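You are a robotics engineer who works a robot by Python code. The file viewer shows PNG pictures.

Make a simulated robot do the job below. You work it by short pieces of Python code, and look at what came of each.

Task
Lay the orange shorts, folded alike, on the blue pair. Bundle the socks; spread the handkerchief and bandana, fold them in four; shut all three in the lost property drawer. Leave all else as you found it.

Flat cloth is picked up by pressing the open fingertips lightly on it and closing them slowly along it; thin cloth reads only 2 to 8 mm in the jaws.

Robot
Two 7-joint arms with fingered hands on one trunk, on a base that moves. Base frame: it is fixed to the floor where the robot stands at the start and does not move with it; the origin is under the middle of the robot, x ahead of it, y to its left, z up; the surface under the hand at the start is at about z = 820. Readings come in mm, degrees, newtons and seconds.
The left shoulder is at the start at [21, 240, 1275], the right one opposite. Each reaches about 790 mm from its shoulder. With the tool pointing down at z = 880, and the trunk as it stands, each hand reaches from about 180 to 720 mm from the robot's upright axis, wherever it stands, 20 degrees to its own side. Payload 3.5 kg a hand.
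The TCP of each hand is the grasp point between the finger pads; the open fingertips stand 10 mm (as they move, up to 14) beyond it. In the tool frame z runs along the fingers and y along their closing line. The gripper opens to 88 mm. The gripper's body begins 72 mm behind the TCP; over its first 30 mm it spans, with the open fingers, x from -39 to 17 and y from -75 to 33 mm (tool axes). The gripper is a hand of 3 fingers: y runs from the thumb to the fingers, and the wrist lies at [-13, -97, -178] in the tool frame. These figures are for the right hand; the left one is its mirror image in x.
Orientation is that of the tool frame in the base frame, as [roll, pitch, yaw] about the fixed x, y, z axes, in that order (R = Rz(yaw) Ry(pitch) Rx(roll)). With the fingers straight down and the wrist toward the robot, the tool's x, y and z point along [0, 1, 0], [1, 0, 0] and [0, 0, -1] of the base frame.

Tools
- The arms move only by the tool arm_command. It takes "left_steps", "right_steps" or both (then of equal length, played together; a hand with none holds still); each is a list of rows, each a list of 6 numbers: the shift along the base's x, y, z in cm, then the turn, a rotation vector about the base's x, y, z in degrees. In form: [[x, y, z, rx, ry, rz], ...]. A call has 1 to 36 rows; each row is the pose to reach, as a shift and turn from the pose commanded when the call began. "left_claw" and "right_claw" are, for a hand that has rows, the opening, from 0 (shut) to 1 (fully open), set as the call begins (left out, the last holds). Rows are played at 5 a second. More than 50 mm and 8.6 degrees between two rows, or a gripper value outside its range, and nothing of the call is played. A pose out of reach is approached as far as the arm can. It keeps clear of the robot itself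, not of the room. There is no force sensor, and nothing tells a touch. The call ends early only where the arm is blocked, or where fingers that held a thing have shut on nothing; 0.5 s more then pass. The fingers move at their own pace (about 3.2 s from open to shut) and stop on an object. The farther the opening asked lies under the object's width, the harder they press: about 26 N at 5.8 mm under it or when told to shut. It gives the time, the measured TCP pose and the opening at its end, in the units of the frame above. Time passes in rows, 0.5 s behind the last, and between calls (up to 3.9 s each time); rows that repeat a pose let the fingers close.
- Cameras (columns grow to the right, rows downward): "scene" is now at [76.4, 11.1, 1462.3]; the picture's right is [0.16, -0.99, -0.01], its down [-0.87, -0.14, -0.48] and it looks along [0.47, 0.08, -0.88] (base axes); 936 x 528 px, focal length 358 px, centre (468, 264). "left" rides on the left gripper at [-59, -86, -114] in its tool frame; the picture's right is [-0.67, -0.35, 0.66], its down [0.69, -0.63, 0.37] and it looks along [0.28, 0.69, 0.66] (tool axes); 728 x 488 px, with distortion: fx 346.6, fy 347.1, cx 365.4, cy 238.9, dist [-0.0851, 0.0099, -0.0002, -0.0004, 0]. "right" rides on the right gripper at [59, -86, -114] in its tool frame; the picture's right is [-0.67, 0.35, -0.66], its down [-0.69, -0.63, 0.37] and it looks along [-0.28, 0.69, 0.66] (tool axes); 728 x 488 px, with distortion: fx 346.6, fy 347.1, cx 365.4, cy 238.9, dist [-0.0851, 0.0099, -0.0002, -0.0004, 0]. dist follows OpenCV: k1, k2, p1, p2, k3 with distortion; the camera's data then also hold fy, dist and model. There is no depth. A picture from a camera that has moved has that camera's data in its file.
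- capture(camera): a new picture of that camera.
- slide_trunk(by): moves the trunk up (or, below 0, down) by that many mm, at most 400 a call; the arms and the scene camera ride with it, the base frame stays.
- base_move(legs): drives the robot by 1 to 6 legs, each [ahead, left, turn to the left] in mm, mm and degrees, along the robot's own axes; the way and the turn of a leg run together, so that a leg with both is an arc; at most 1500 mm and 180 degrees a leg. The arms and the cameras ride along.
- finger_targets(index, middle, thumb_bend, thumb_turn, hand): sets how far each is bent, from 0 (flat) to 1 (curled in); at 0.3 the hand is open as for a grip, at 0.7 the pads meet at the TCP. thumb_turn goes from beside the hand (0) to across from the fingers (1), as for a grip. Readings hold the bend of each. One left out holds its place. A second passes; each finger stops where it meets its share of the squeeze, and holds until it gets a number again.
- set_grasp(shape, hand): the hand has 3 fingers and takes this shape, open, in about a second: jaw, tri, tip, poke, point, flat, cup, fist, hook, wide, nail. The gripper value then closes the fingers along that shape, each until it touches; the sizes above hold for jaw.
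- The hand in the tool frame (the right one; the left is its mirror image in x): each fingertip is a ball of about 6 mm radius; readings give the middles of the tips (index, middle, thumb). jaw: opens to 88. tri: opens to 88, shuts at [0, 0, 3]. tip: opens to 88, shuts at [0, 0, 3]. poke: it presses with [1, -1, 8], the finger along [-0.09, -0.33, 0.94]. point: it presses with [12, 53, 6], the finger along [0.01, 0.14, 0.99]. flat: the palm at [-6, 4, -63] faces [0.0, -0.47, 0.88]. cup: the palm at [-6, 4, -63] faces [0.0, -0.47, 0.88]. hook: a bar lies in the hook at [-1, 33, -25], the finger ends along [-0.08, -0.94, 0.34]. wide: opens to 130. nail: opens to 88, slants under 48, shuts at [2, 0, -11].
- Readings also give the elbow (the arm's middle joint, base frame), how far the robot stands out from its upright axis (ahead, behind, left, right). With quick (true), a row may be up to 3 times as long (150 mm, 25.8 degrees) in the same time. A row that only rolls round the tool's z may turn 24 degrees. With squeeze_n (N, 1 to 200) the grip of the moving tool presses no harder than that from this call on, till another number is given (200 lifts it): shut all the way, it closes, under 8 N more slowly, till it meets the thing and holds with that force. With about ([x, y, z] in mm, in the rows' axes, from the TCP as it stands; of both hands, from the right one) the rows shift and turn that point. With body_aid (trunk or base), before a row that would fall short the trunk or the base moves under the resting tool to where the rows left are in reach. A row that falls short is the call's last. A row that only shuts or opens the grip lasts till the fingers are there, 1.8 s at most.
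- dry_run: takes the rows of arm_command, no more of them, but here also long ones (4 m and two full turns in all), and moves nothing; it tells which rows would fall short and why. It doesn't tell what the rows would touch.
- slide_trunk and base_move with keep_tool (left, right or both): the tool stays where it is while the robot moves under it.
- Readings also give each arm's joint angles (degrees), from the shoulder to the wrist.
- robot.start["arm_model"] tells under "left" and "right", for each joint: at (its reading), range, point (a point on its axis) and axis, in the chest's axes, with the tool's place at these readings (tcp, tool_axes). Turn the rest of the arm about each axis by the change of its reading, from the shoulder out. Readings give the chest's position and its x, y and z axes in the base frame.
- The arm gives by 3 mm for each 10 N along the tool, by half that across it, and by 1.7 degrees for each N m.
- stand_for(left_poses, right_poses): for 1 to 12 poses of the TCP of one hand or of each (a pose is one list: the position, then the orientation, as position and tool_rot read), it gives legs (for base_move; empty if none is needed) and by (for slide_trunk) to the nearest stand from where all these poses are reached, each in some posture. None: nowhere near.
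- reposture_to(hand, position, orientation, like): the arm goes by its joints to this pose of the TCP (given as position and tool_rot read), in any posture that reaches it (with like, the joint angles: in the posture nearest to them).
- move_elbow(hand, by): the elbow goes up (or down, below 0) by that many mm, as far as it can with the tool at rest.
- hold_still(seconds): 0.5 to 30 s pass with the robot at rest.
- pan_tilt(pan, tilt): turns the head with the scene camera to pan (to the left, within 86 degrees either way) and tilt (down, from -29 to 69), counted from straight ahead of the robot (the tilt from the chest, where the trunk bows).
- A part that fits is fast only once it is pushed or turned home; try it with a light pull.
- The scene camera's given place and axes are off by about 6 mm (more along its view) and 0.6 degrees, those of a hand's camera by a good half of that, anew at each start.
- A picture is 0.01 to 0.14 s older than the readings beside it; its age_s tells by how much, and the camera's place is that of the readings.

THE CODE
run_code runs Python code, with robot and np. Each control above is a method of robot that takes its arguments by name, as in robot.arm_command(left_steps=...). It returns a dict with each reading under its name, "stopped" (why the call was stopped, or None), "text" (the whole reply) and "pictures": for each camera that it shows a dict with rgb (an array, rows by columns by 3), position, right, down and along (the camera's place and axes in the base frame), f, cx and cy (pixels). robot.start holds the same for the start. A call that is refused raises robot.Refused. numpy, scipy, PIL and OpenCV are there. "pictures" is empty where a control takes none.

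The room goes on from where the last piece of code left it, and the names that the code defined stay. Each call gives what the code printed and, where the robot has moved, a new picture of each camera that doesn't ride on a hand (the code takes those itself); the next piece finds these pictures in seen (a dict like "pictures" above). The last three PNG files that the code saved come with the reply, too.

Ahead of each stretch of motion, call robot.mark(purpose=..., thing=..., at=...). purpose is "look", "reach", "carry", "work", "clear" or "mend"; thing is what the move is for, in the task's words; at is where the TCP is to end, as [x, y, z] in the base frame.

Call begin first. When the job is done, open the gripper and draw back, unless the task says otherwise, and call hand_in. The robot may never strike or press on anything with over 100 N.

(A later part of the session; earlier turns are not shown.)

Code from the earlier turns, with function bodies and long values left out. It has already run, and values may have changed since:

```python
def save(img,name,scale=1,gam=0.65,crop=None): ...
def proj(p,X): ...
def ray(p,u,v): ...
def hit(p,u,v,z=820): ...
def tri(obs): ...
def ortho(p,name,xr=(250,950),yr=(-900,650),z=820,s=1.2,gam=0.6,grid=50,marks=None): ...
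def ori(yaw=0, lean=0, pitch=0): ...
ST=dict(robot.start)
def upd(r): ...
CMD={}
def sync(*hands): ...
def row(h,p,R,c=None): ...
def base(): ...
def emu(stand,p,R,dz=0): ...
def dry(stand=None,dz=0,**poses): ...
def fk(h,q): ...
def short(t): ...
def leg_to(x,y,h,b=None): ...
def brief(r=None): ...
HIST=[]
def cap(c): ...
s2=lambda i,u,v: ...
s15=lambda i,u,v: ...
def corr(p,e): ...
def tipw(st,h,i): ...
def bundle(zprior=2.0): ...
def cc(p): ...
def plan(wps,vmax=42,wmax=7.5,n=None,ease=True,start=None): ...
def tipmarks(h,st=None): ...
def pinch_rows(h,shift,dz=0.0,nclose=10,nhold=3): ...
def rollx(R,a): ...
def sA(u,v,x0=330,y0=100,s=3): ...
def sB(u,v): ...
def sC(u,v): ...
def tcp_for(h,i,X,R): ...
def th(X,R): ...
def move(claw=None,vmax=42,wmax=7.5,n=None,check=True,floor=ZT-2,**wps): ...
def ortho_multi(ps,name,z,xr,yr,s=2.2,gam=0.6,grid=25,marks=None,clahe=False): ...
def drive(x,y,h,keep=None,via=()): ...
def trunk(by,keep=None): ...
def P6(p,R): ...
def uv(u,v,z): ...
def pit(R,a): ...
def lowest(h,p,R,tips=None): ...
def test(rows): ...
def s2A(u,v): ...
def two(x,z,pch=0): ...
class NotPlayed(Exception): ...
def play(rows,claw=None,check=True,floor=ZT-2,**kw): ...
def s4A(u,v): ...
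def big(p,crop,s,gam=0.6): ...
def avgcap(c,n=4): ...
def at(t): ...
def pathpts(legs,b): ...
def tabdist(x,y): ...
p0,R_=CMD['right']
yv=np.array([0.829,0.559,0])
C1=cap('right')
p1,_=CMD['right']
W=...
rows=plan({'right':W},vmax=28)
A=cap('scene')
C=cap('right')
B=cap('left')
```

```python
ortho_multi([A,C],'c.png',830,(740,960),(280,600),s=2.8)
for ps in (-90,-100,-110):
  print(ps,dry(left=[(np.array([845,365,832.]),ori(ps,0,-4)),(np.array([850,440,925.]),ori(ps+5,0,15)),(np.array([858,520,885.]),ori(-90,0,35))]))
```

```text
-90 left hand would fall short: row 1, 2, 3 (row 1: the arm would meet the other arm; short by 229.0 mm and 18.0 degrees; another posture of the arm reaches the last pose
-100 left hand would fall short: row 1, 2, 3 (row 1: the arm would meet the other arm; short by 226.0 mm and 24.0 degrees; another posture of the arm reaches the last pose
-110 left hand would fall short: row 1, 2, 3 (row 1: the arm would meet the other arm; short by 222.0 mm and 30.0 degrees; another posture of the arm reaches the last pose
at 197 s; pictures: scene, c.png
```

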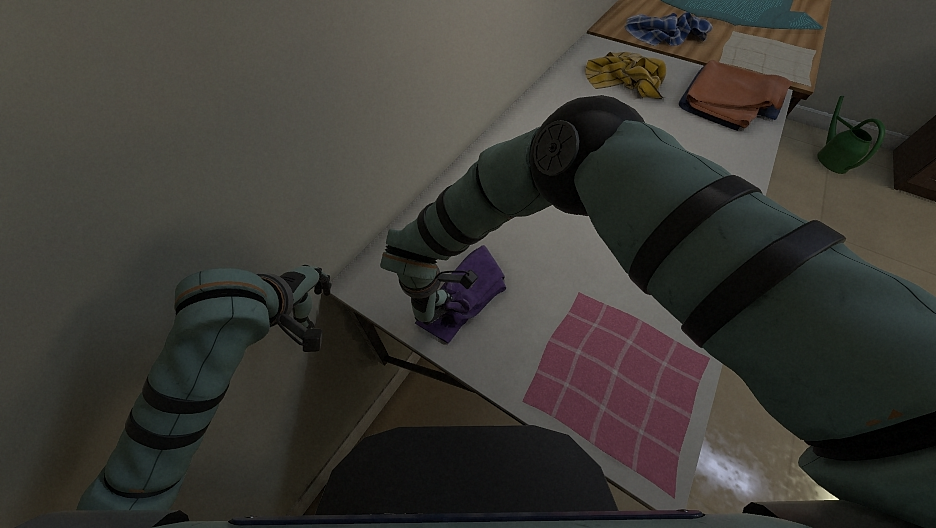

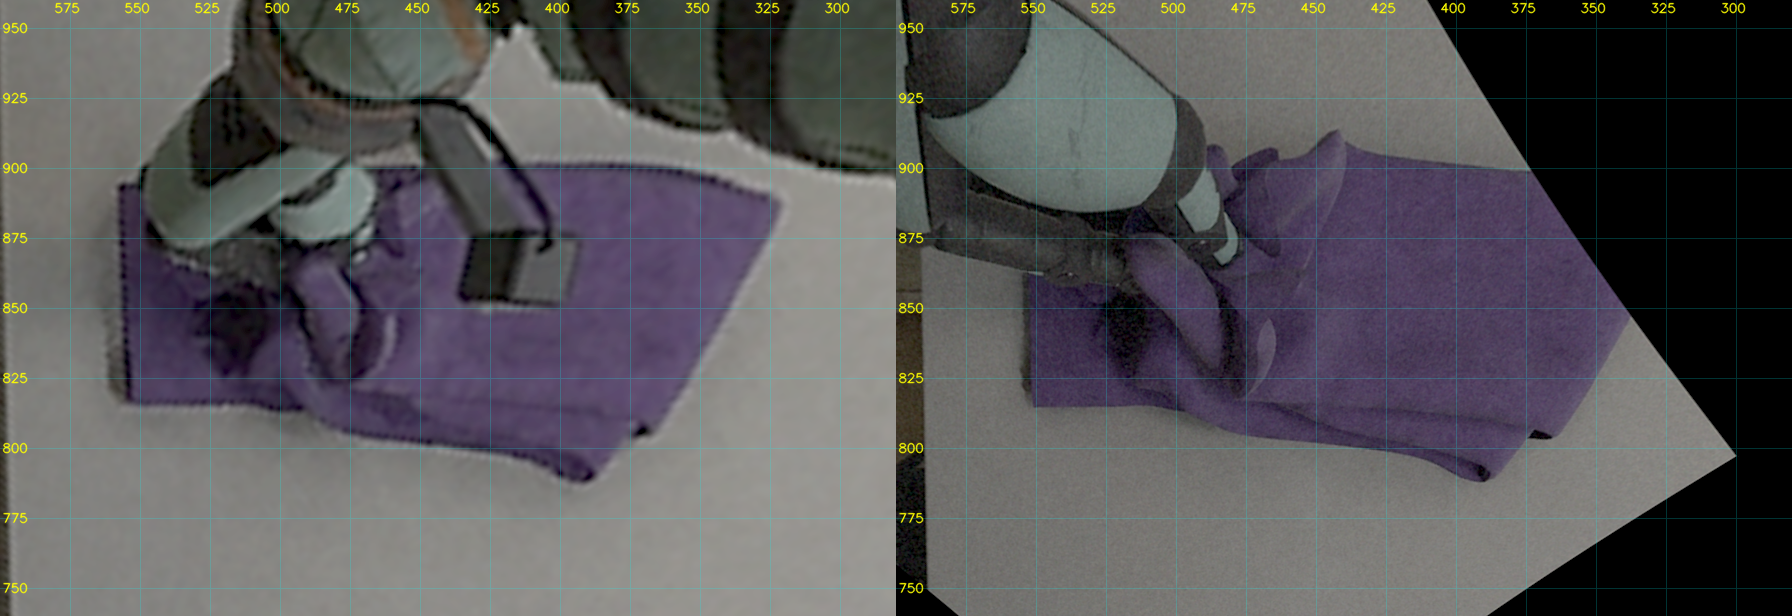

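```python
p0,R_=CMD['right']
robot.mark(purpose='clear',thing='socks',at=[600,350,990])
play({'right':[(p0+np.array([0,3,-3.])*min(1,(i+1)/3),R_) for i in range(6)]},claw={'right':0.42})
p0,R_=CMD['right']; l0,RL0=CMD['left']
RH=ori(-105,0,-5); pH=np.array([848.,364,832.6])
rows=plan({'right':[(p0+[0,14,45],ori(86,0,-38)),(np.array([780,430,975.]),ori(55,0,-22)),(np.array([660,360,990.]),ori(15,0,-8)),(np.array([590,340,990.]),ori(-25))],
           'left':[(l0,RL0),(l0+[-5,-25,0],ori(-66,-5)),(np.array([930,510,955.]),ori(-85,-2)),(pH+[4,10,62],RH)]},vmax=40)
print(len(rows['left']),dry(**rows))
robot.mark(purpose='reach',thing='heel fold of the socks',at=pH.tolist())
play(rows,claw={'left':0.62})
A=cap('scene');C=cap('right');B=cap('left')
save(A['rgb'],'a.png',3,crop=(330,130,730,400))
save(np.hstack([B['rgb'],C['rgb']]),'b.png',1.3)
mk=[pH+[3,-1,0]+RH.apply(t) for t in ST['left_fingertips']];print(np.round(mk,1))
ortho_multi([B,C],'c.png',828,(740,960),(280,600),s=2.8,marks=mk)
```

```text
t 198.4 stopped: None base [593.7, 811.8, -54.9] chest [583.7, 827.6, 1274.5] pitch 1.9 travel [-350.0, 105.0]
  left [983.8, 664.1, 968.2] [180.0, -4.8, 28.0] err [ 3.8 -0.9 -1.8] open 50.1 tips [[-4.9, 30.1, 4.4], [10.0, 29.8, 2.9], [0.0, -30.9, 2.8]] elbow [923.0, 998.0, 1005.0]
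  right [857.6, 502.0, 863.8] [-137.8, -0.1, 178.0] err [ 2.6 -1.  -1.2] open 35.8 tips [[5.6, 23.6, 2.7], [-9.0, 24.1, 4.0], [-0.3, -25.7, 3.1]] elbow [684.0, 492.0, 1274.0]
20 every row is in reach
t 205.2 stopped: None base [593.7, 811.8, -54.9] chest [581.0, 825.5, 1275.1] pitch 1.9 travel [-350.0, 105.0]
  left [854.8, 372.8, 893.1] [-174.9, 0.1, -15.0] err [ 2.8 -1.2 -1.5] open 57.3 tips [[-4.9, 33.0, 3.6], [9.1, 33.0, 2.6], [0.3, -34.3, 3.1]] elbow [932.0, 734.0, 1077.0]
  right [592.5, 339.2, 988.8] [-180.0, 0.0, 65.2] err [ 2.5 -0.8 -1.2] open 35.8 tips [[5.6, 23.6, 2.7], [-9.0, 24.1, 4.0], [0.0, -24.5, 2.6]] elbow [243.0, 478.0, 1095.0]
[[837.8 332.8 826.1]
 [851.3 329.1 827.1]
 [860.2 396.2 832.5]]
at 205 s; pictures: scene, a.png, b.png, c.png
```

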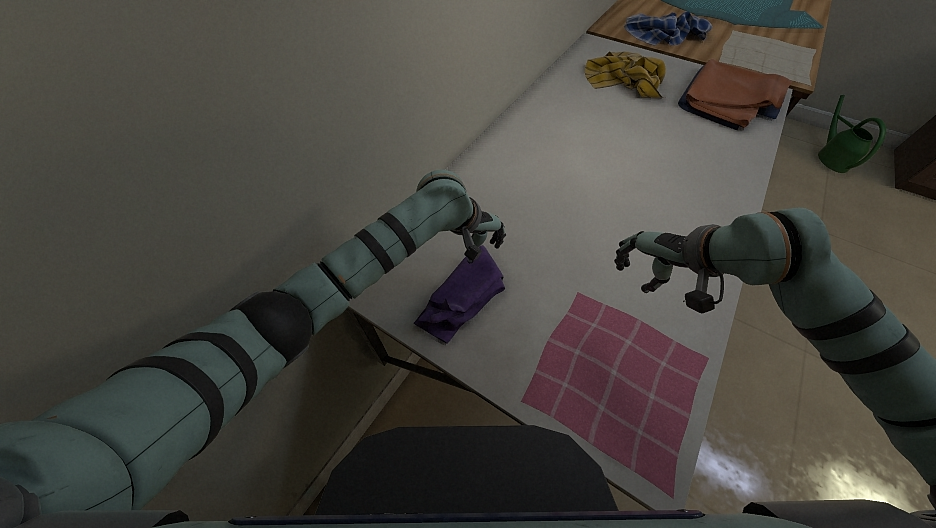

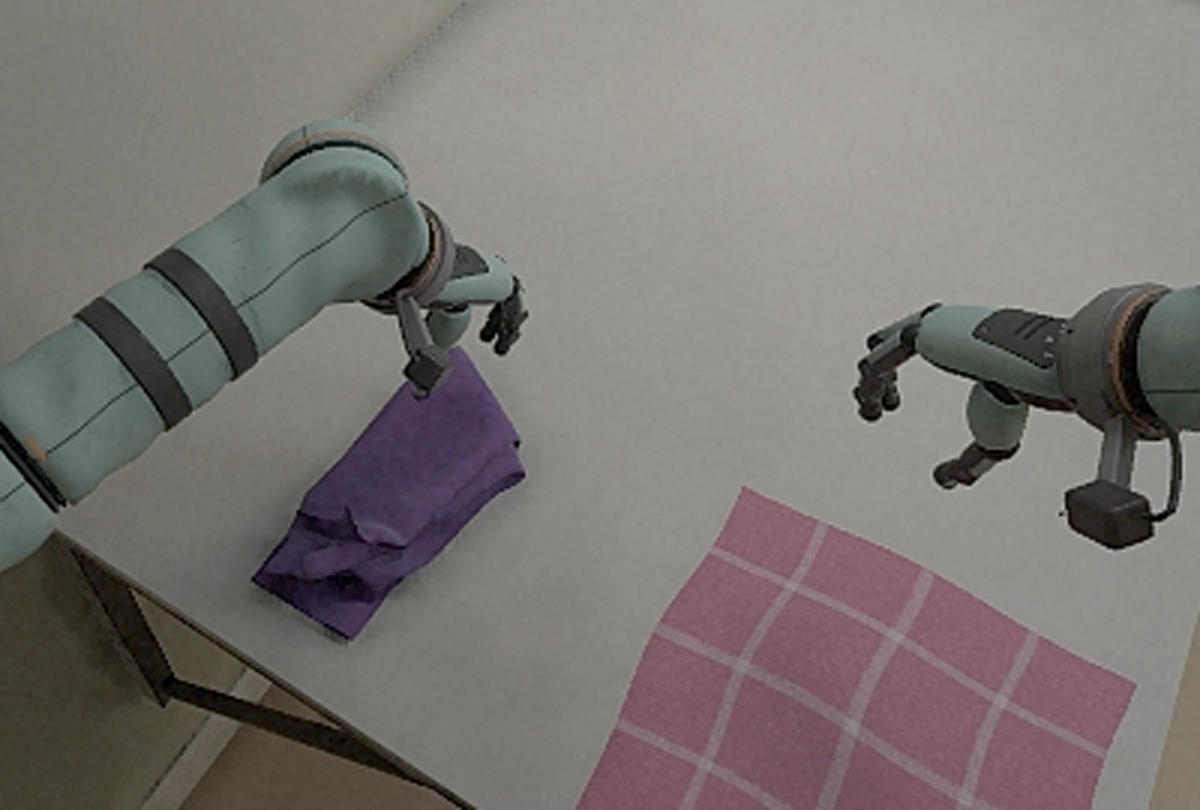

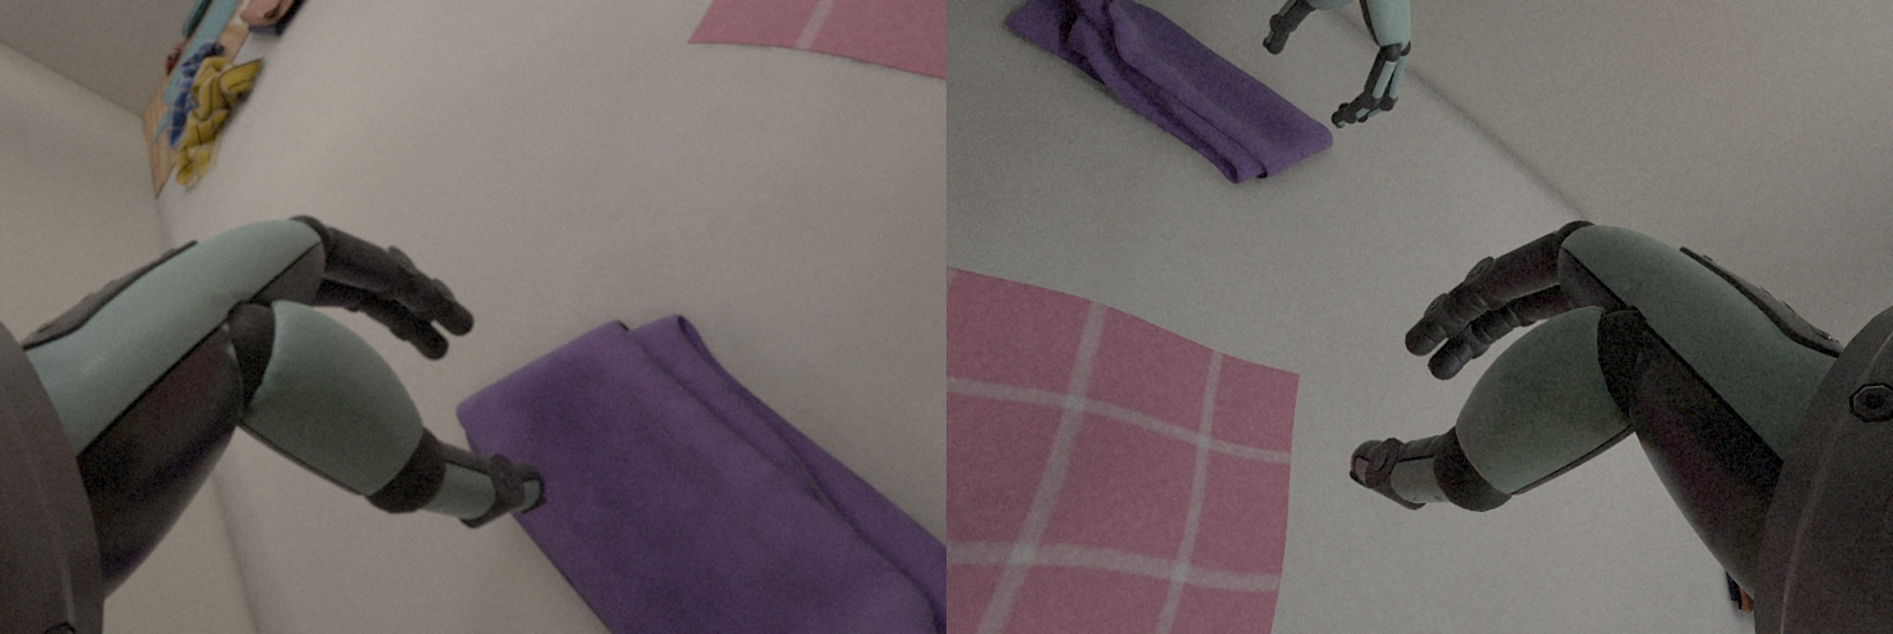

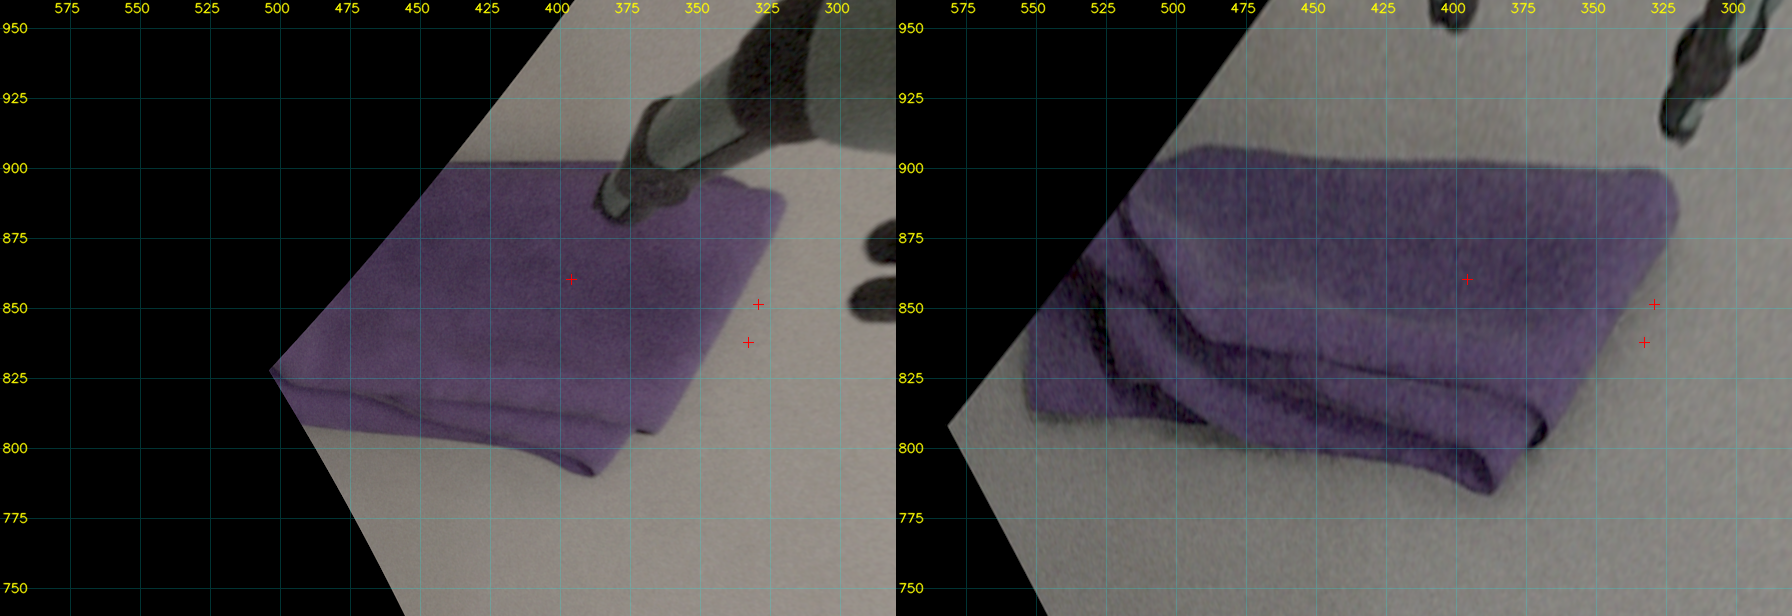

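```python
pH=np.array([847.,363,833.6])
move(left=[(pH+[0,0,22],RH),(pH,RH)],vmax=22)
print(np.round(tipmarks('left'),1))
B1=cap('left')
p0,R_=CMD['left']; yv=R_.apply([0,1,0]); yv[2]=0; yv/=np.linalg.norm(yv)
rows=[(p0-yv*18*min(1,(i+1)/10)+[0,0,-0.8-2.6*min(1,(i+1)/10)],R_) for i in range(13)]
play({'left':rows},claw={'left':0},floor=816.5)
B=cap('left');C=cap('right')
save(np.hstack([B1['rgb'],B['rgb']]),'b.png',1.3)
save(C['rgb'],'a.png',3,crop=(0,0,400,220))
```

```text
t 206.4 stopped: None base [593.8, 811.8, -54.9] chest [580.8, 825.7, 1275.2] pitch 1.8 travel [-350.0, 105.0]
  left [849.4, 361.7, 833.1] [-174.9, 0.1, -15.0] err [ 2.4 -1.3 -0.5] open 57.3 tips [[-4.9, 33.0, 3.6], [9.1, 33.0, 2.6], [0.3, -34.3, 3.1]] elbow [906.0, 719.0, 1077.0]
  right [592.5, 339.4, 989.1] [179.9, 0.0, 65.2] err [ 2.5 -0.6 -0.9] open 35.8 tips [[5.6, 23.6, 2.7], [-9.0, 24.1, 4.0], [0.0, -24.5, 2.6]] elbow [243.0, 478.0, 1095.0]
[[836.2 331.5 826.6]
 [849.7 327.8 827.6]
 [858.6 394.9 833.1]]
t 209.5 stopped: None base [593.8, 811.9, -54.9] chest [580.2, 827.5, 1275.2] pitch 1.8 travel [-350.0, 105.0]
  left [854.2, 379.2, 833.2] [-174.7, 0.1, -15.0] err [ 2.5 -1.2  3. ] open 1.1 tips [[-3.7, -0.8, 3.1], [8.4, 0.2, 1.7], [0.3, -15.1, 1.6]] elbow [916.0, 736.0, 1067.0]
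  right [592.4, 339.8, 989.0] [179.9, 0.0, 65.2] err [ 2.4 -0.2 -1. ] open 35.8 tips [[5.6, 23.6, 2.7], [-9.0, 24.1, 4.0], [0.0, -24.5, 2.6]] elbow [244.0, 478.0, 1095.0]
at 209 s; pictures: scene, b.png, a.png
```

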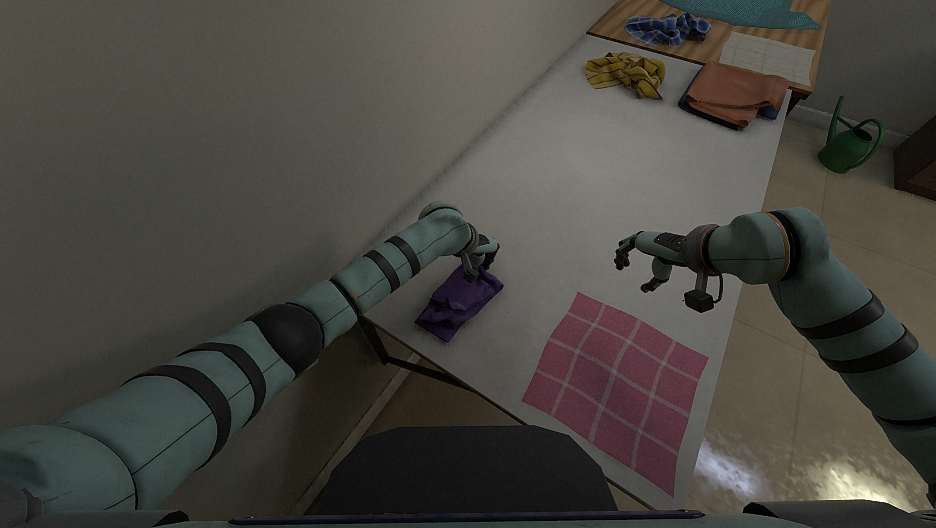

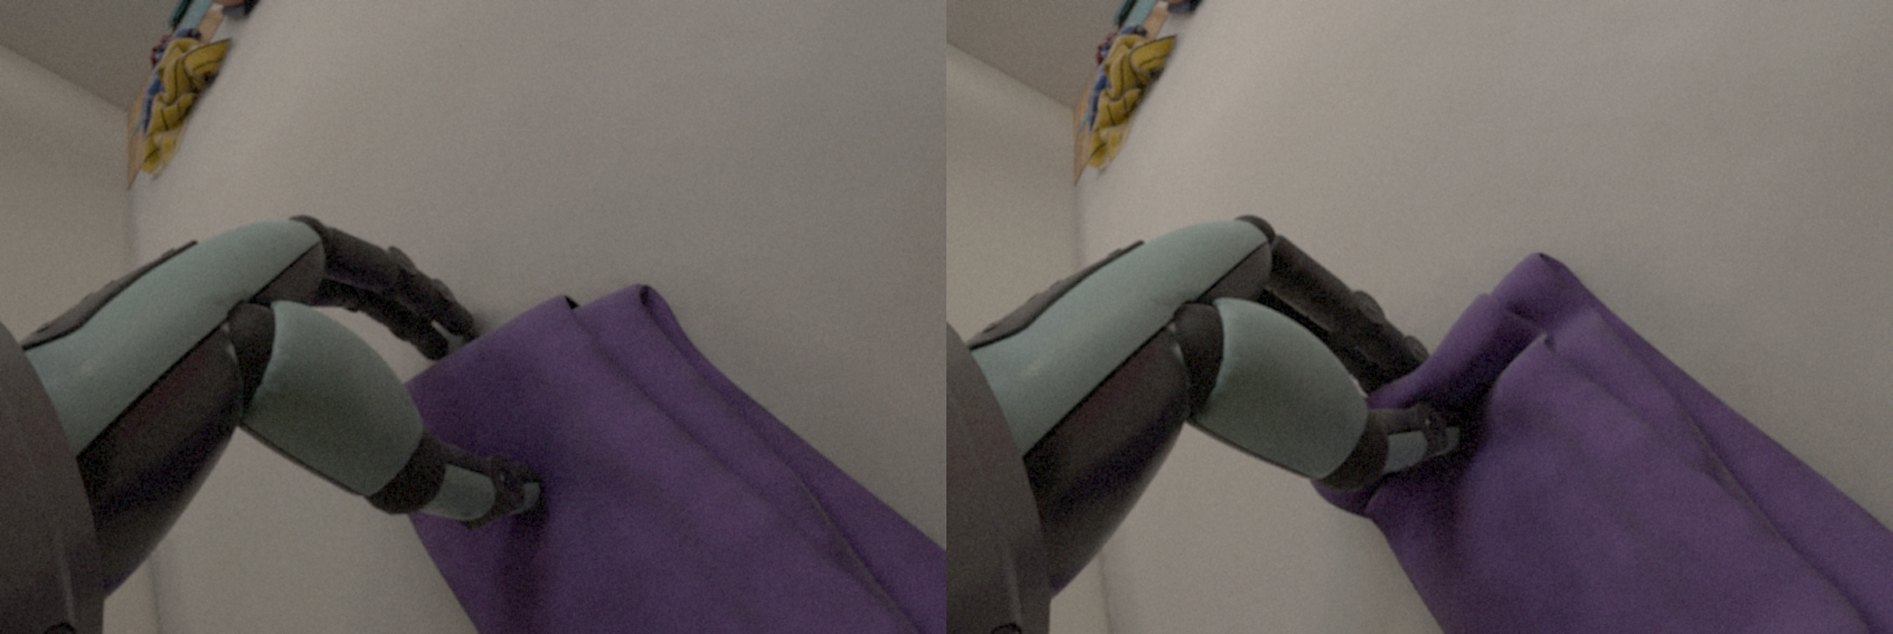

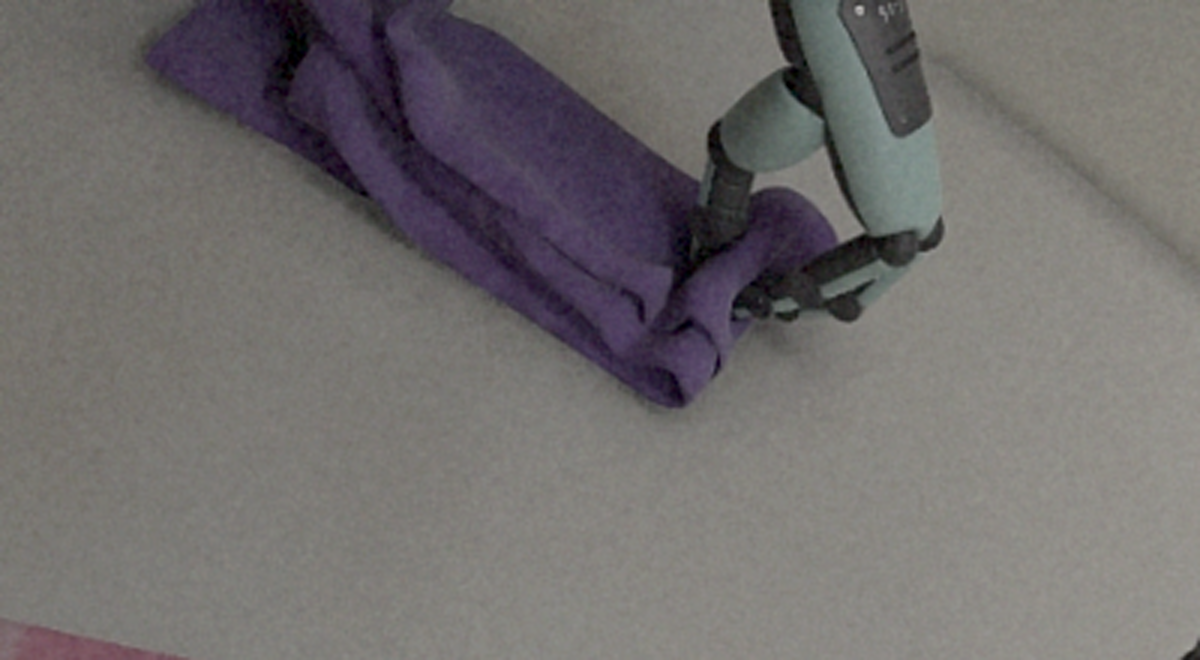

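```python
p1,_=CMD['left']
robot.mark(purpose='work',thing='fold the socks over into a bundle',at=[853,518,868])
W=[(p1+[0,10,28],ori(-104,0,3)),(np.array([853,425,890.]),ori(-101,0,16)),(np.array([853,462,903.]),ori(-98,0,30))]
W2=[(np.array([853,495,892.]),ori(-96,0,42)),(np.array([853,516,870.]),ori(-95,0,50))]
full=plan({'left':W+W2},vmax=20)
print(len(full['left']),dry(left=full['left']))
play(plan({'left':W},vmax=20))
A=cap('scene');B=cap('left');C=cap('right')
save(B['rgb'],'b.png',1.3)
save(C['rgb'],'a.png',3,crop=(0,0,400,220))
```

```text
11 every row is in reach
t 211.6 stopped: None base [593.7, 811.8, -54.9] chest [581.1, 826.3, 1275.2] pitch 1.8 travel [-350.0, 105.0]
  left [855.6, 461.1, 901.7] [150.3, 0.1, -8.3] err [ 2.6 -0.9 -1.3] open 0.0 tips [[-5.1, 1.1, 2.9], [9.6, 0.0, 2.7], [-0.4, -13.7, 3.4]] elbow [929.0, 916.0, 1001.0]
  right [593.1, 338.9, 988.6] [-180.0, 0.0, 65.2] err [ 3.1 -1.1 -1.4] open 35.8 tips [[5.6, 23.6, 2.7], [-9.0, 24.1, 4.0], [0.0, -24.5, 2.6]] elbow [244.0, 478.0, 1095.0]
at 212 s; pictures: scene, b.png, a.png
```

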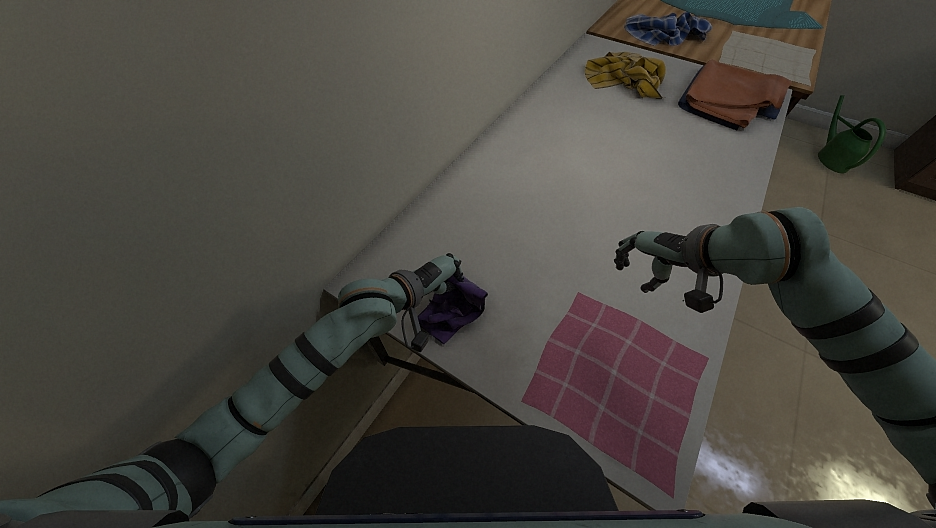

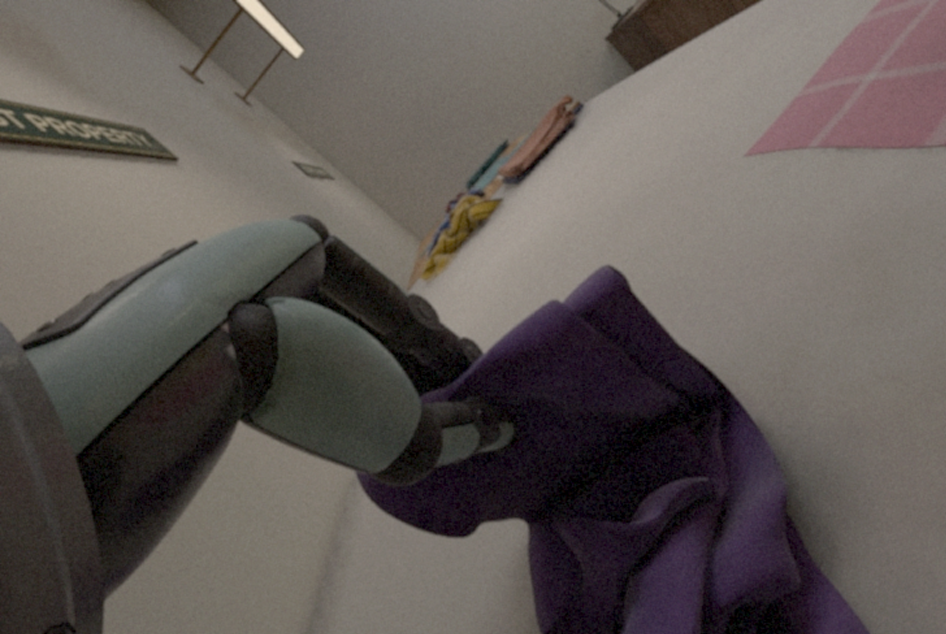

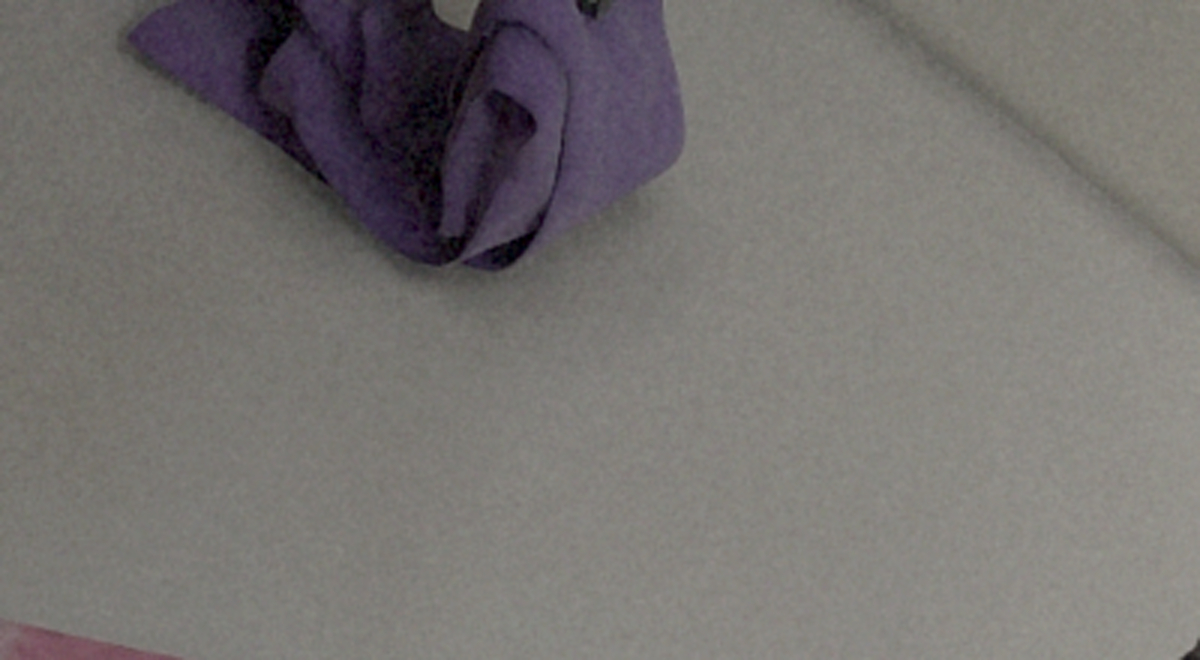

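```python
W2=[(np.array([853,497,893.]),ori(-96,0,42)),(np.array([853,522,874.]),ori(-95,0,50))]
play(plan({'left':W2},vmax=20))
A=cap('scene');B=cap('left');C=cap('right')
save(B['rgb'],'b.png',1.3)
save(C['rgb'],'a.png',3,crop=(0,0,400,220))
save(A['rgb'],'c.png',5,crop=(360,240,540,380))
```

```text
t 213.2 stopped: None base [593.7, 811.8, -54.9] chest [580.9, 827.0, 1275.2] pitch 1.8 travel [-350.0, 105.0]
  left [855.8, 521.7, 872.5] [130.1, 0.1, -5.0] err [ 2.8 -0.3 -1.5] open 0.0 tips [[-5.1, 1.1, 2.9], [9.6, -0.3, 3.7], [-0.4, -13.7, 3.4]] elbow [902.0, 994.0, 997.0]
  right [592.9, 339.5, 988.8] [179.9, 0.0, 65.2] err [ 2.9 -0.5 -1.2] open 35.8 tips [[5.6, 23.6, 2.7], [-9.0, 24.1, 4.0], [0.0, -24.5, 2.6]] elbow [244.0, 478.0, 1095.0]
at 215 s; pictures: scene, b.png, a.png, c.png
```

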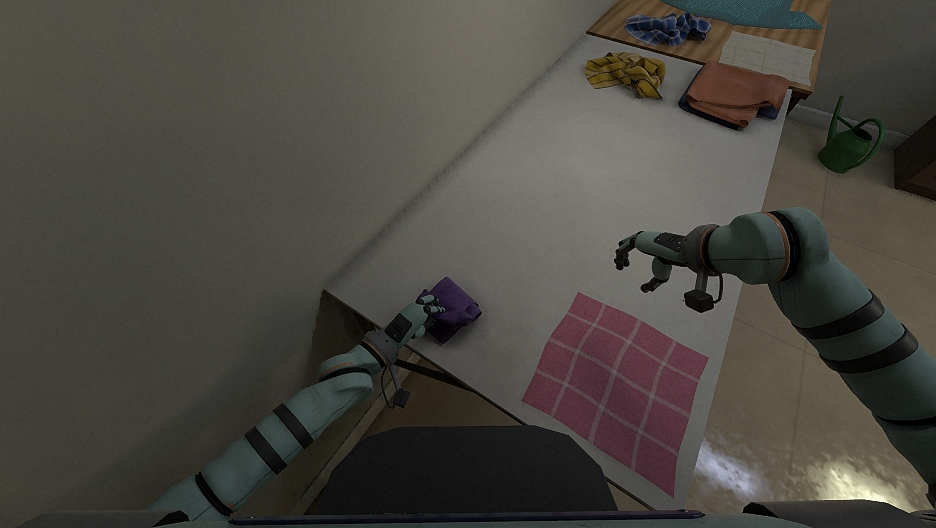

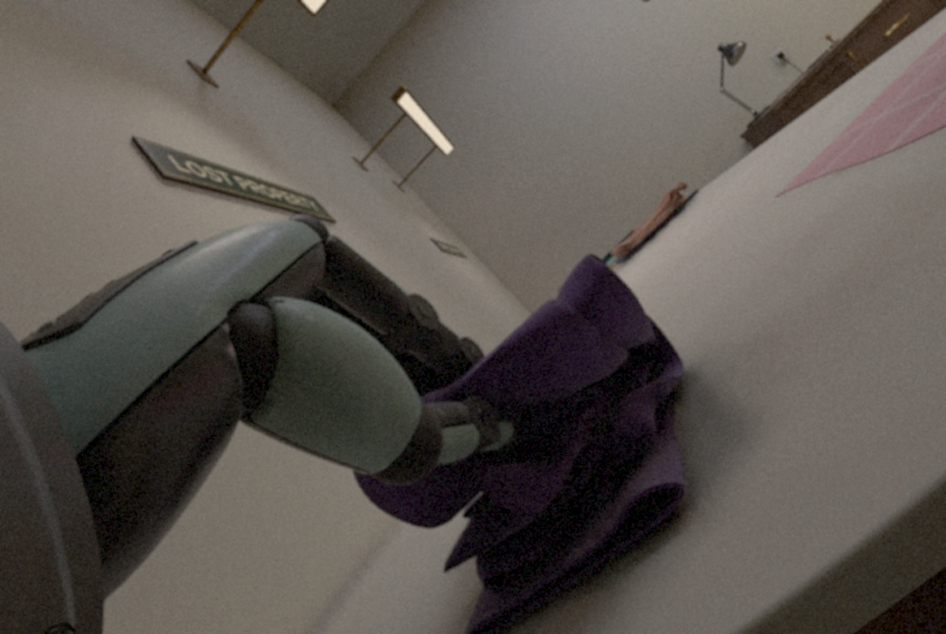

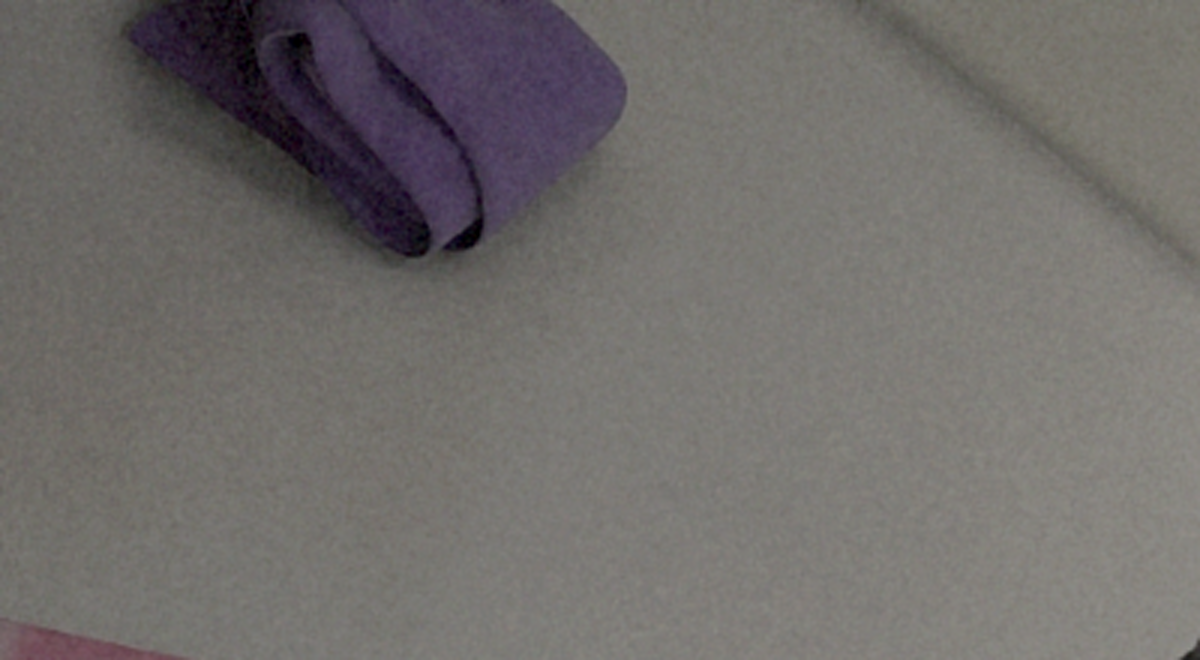

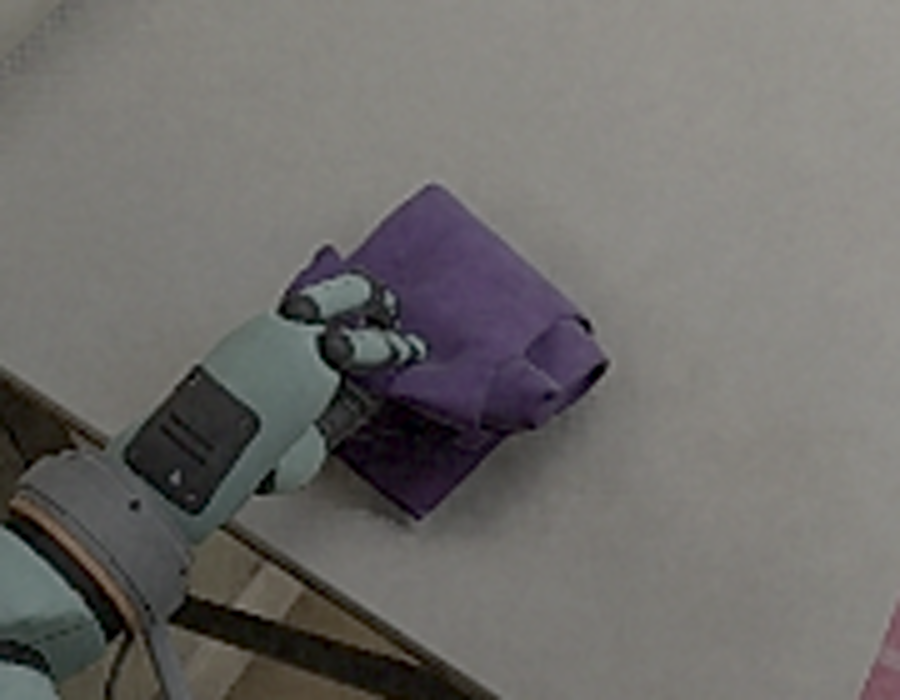

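```python
R5=ori(-95,0,50)
move(left=[(np.array([853,527,867.]),R5)],vmax=10)
robot.mark(purpose='clear',thing='sock bundle',at=[870,620,950])
p0,_=CMD['left']
play({'left':[(p0+np.array([0,0,6.])*min(1,(i+1)/5),R5) for i in range(6)]},claw={'left':0.36})
p0,_=CMD['left']
move(left=[(p0+[3,35,8],R5),(p0+[10,62,35],ori(-90,0,40)),(np.array([900,610,965.]),ori(-72,0,12))],vmax=25)
A=cap('scene');B=cap('left');C=cap('right')
save(B['rgb'],'b.png',1.3)
save(C['rgb'],'a.png',3,crop=(0,0,400,220))
save(A['rgb'],'c.png',5,crop=(360,240,540,380))
```

```text
t 215.1 stopped: None base [593.7, 811.8, -54.9] chest [580.9, 827.2, 1275.2] pitch 1.8 travel [-350.0, 105.0]
  left [855.8, 526.1, 866.0] [130.1, 0.2, -5.1] err [ 2.8 -0.9 -1. ] open 0.0 tips [[-5.1, 1.1, 2.9], [9.6, -0.3, 3.7], [-0.4, -13.7, 3.4]] elbow [902.0, 996.0, 997.0]
  right [592.9, 339.6, 988.9] [179.9, 0.0, 65.2] err [ 2.9 -0.4 -1.1] open 35.8 tips [[5.6, 23.6, 2.7], [-9.0, 24.1, 4.0], [0.0, -24.5, 2.6]] elbow [243.0, 478.0, 1095.0]
t 216.8 stopped: None base [593.7, 811.8, -54.9] chest [580.9, 827.1, 1275.2] pitch 1.8 travel [-350.0, 105.0]
  left [856.2, 526.4, 871.7] [130.1, 0.2, -5.1] err [ 3.2 -0.6 -1.3] open 32.1 tips [[-5.0, 21.7, 3.4], [9.2, 21.3, 3.0], [0.0, -24.0, 3.4]] elbow [902.0, 998.0, 998.0]
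  right [592.8, 339.5, 988.8] [179.9, 0.0, 65.2] err [ 2.8 -0.5 -1.2] open 35.8 tips [[5.6, 23.6, 2.7], [-9.0, 24.1, 4.0], [0.0, -24.5, 2.6]] elbow [243.0, 478.0, 1095.0]
t 219.5 stopped: None base [593.8, 811.8, -54.9] chest [580.9, 827.0, 1273.7] pitch 1.8 travel [-350.0, 105.0]
  left [902.9, 609.8, 964.3] [167.9, -0.1, 17.8] err [ 2.9 -0.2 -0.7] open 31.9 tips [[-5.0, 21.7, 3.4], [9.2, 21.3, 3.0], [0.0, -24.0, 3.4]] elbow [837.0, 988.0, 978.0]
  right [592.7, 339.6, 988.8] [-180.0, 0.0, 65.2] err [ 2.7 -0.4 -1.2] open 35.8 tips [[5.6, 23.6, 2.7], [-9.0, 24.1, 4.0], [0.0, -24.5, 2.6]] elbow [243.0, 477.0, 1094.0]
at 219 s; pictures: scene, b.png, a.png, c.png
```

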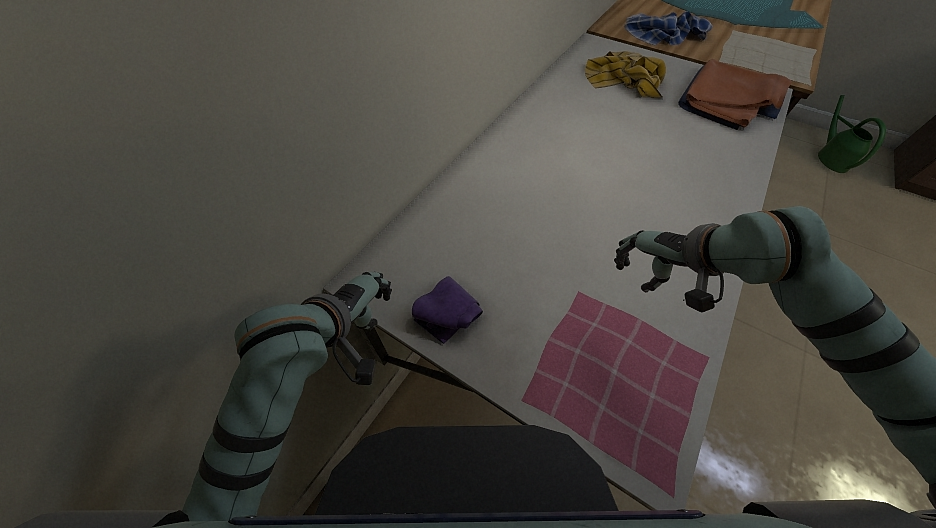

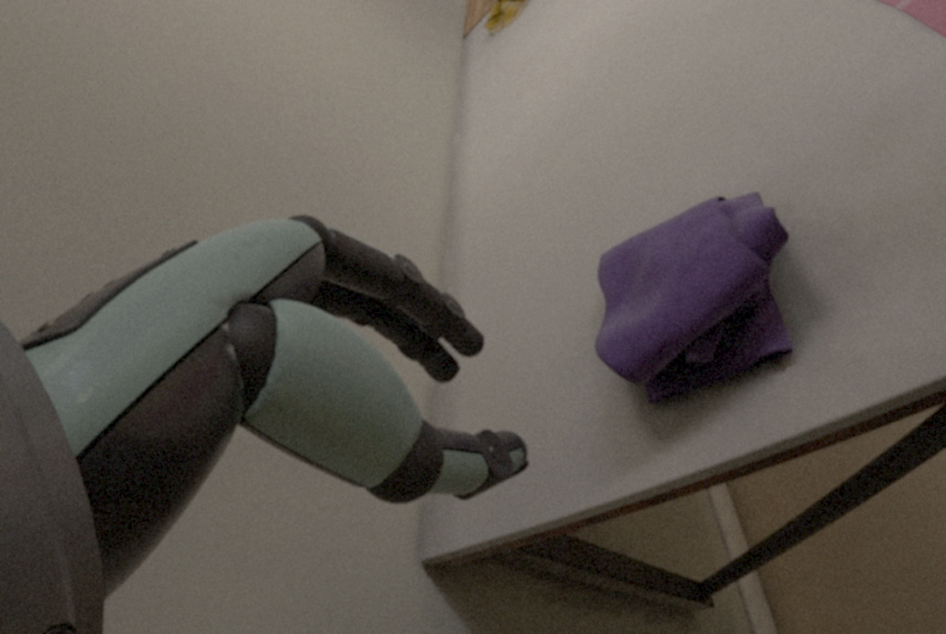

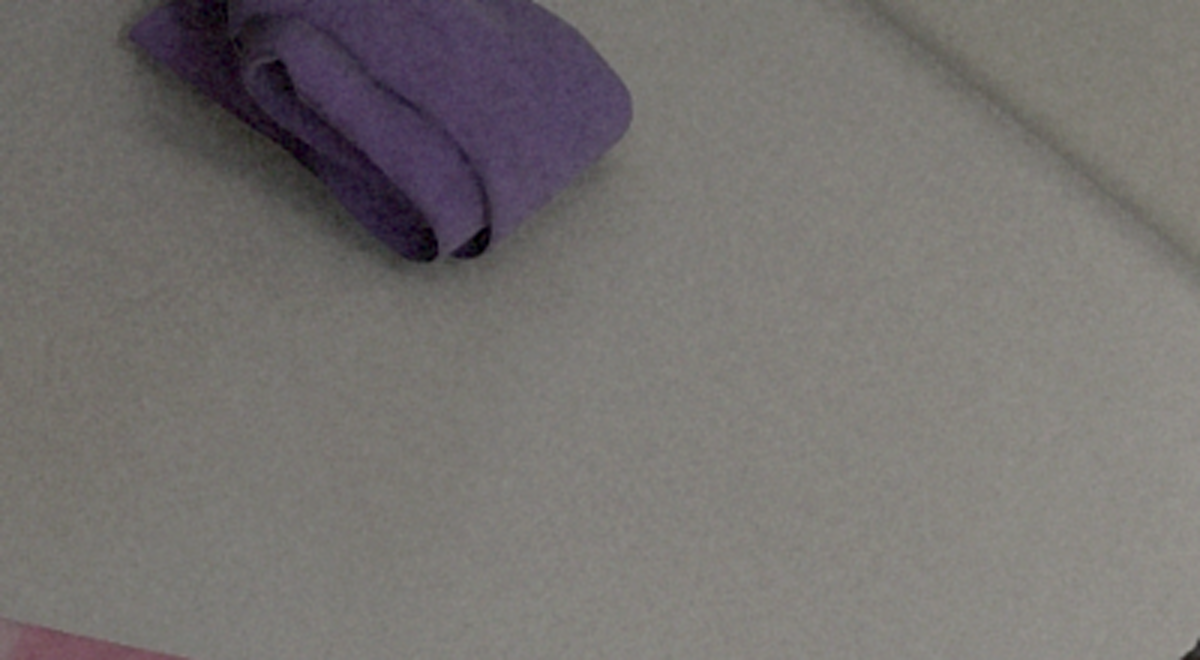

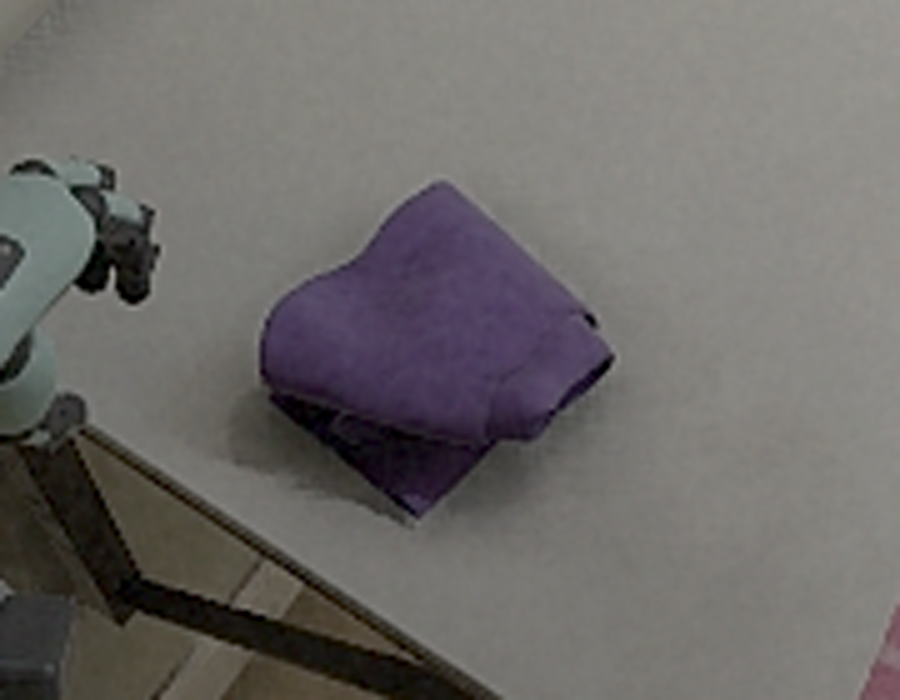

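```python
ortho_multi([A,B],'c.png',835,(760,940),(400,600),s=3)
Xb=np.array([880,-570,835.])
out=[]
for p in HIST:
    q=cc(p); d=Xb-q['position']; dist=np.linalg.norm(d)
    if d@q['along']<=0: continue
    uv=np.ravel(proj(q,Xb)); H,W=p['rgb'].shape[:2]
    if 20<uv[0]<W-20 and 20<uv[1]<H-20 and dist<1100:
        u,v=int(uv[0]),int(uv[1]); c=p['rgb'][v-10:v+10,u-10:u+10].reshape(-1,3).mean(0)
        out.append((p['id'],p['cam'],int(dist),np.round(q['position']).tolist(),(u,v),np.round(c).tolist()))
for o in out:
    if o[5][0]>o[5][2]*1.6: print(o)
```

```text
(4, 'scene', 897, [265.0, -423.0, 1472.0], (712, 286), [66.0, 53.0, 22.0])
(14, 'scene', 898, [264.0, -423.0, 1472.0], (712, 286), [67.0, 55.0, 23.0])
(22, 'left', 821, [438.0, 69.0, 1103.0], (558, 171), [49.0, 40.0, 22.0])
(25, 'left', 821, [438.0, 69.0, 1103.0], (558, 171), [47.0, 38.0, 21.0])
(28, 'left', 892, [430.0, 185.0, 990.0], (389, 318), [34.0, 28.0, 21.0])
(29, 'right', 687, [745.0, 95.0, 947.0], (148, 363), [45.0, 22.0, 10.0])
(31, 'left', 965, [432.0, 279.0, 938.0], (512, 258), [51.0, 38.0, 16.0])
(34, 'left', 965, [433.0, 279.0, 938.0], (512, 258), [53.0, 39.0, 17.0])
(72, 'scene', 865, [361.0, -6.0, 1238.0], (870, 86), [80.0, 66.0, 35.0])
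(81, 'scene', 864, [363.0, -6.0, 1237.0], (871, 86), [82.0, 68.0, 35.0])
(100, 'right', 673, [526.0, -9.0, 953.0], (689, 448), [25.0, 16.0, 11.0])
(103, 'right', 868, [383.0, -24.0, 1293.0], (495, 373), [77.0, 62.0, 31.0])
(104, 'scene', 985, [135.0, -683.0, 1471.0], (420, 166), [63.0, 36.0, 21.0])
(105, 'left', 598, [492.0, -586.0, 1291.0], (427, 186), [67.0, 50.0, 19.0])
(106, 'right', 615, [493.0, -706.0, 1293.0], (237, 113), [62.0, 50.0, 20.0])
(107, 'scene', 985, [135.0, -683.0, 1471.0], (420, 166), [76.0, 63.0, 30.0])
(108, 'left', 437, [507.0, -577.0, 1063.0], (340, 109), [68.0, 51.0, 20.0])
(110, 'scene', 985, [135.0, -683.0, 1471.0], (420, 166), [76.0, 63.0, 30.0])
(111, 'left', 437, [507.0, -577.0, 1063.0], (340, 109), [70.0, 53.0, 21.0])
(113, 'scene', 986, [135.0, -683.0, 1471.0], (420, 166), [77.0, 63.0, 30.0])
(114, 'left', 412, [556.0, -577.0, 1090.0], (408, 171), [86.0, 67.0, 33.0])
(115, 'right', 433, [556.0, -698.0, 1093.0], (229, 73), [50.0, 41.0, 19.0])
(116, 'left', 412, [556.0, -577.0, 1090.0], (408, 171), [80.0, 62.0, 30.0])
(117, 'left', 412, [556.0, -577.0, 1090.0], (408, 171), [85.0, 66.0, 32.0])
(118, 'left', 412, [556.0, -577.0, 1090.0], (408, 171), [88.0, 68.0, 34.0])
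(119, 'left', 412, [556.0, -577.0, 1090.0], (408, 171), [79.0, 61.0, 29.0])
(120, 'right', 433, [556.0, -698.0, 1093.0], (229, 73), [53.0, 44.0, 20.0])
(121, 'right', 433, [556.0, -698.0, 1093.0], (229, 73), [54.0, 45.0, 21.0])
(122, 'right', 433, [556.0, -698.0, 1093.0], (229, 73), [49.0, 40.0, 18.0])
(123, 'right', 433, [556.0, -698.0, 1093.0], (229, 73), [56.0, 46.0, 22.0])
(131, 'right', 937, [904.0, 360.0, 943.0], (613, 212), [41.0, 34.0, 18.0])
(133, 'right', 937, [904.0, 361.0, 943.0], (613, 212), [43.0, 36.0, 20.0])
(136, 'right', 929, [762.0, 336.0, 1004.0], (558, 167), [54.0, 41.0, 14.0])
(139, 'right', 943, [728.0, 353.0, 951.0], (575, 144), [49.0, 37.0, 13.0])
(153, 'left', 1048, [814.0, 462.0, 1010.0], (162, 89), [57.0, 42.0, 15.0])
(154, 'left', 1029, [809.0, 451.0, 950.0], (136, 78), [48.0, 35.0, 11.0])
(155, 'left', 1046, [813.0, 468.0, 950.0], (136, 75), [57.0, 42.0, 14.0])
at 219 s; pictures: c.png
```

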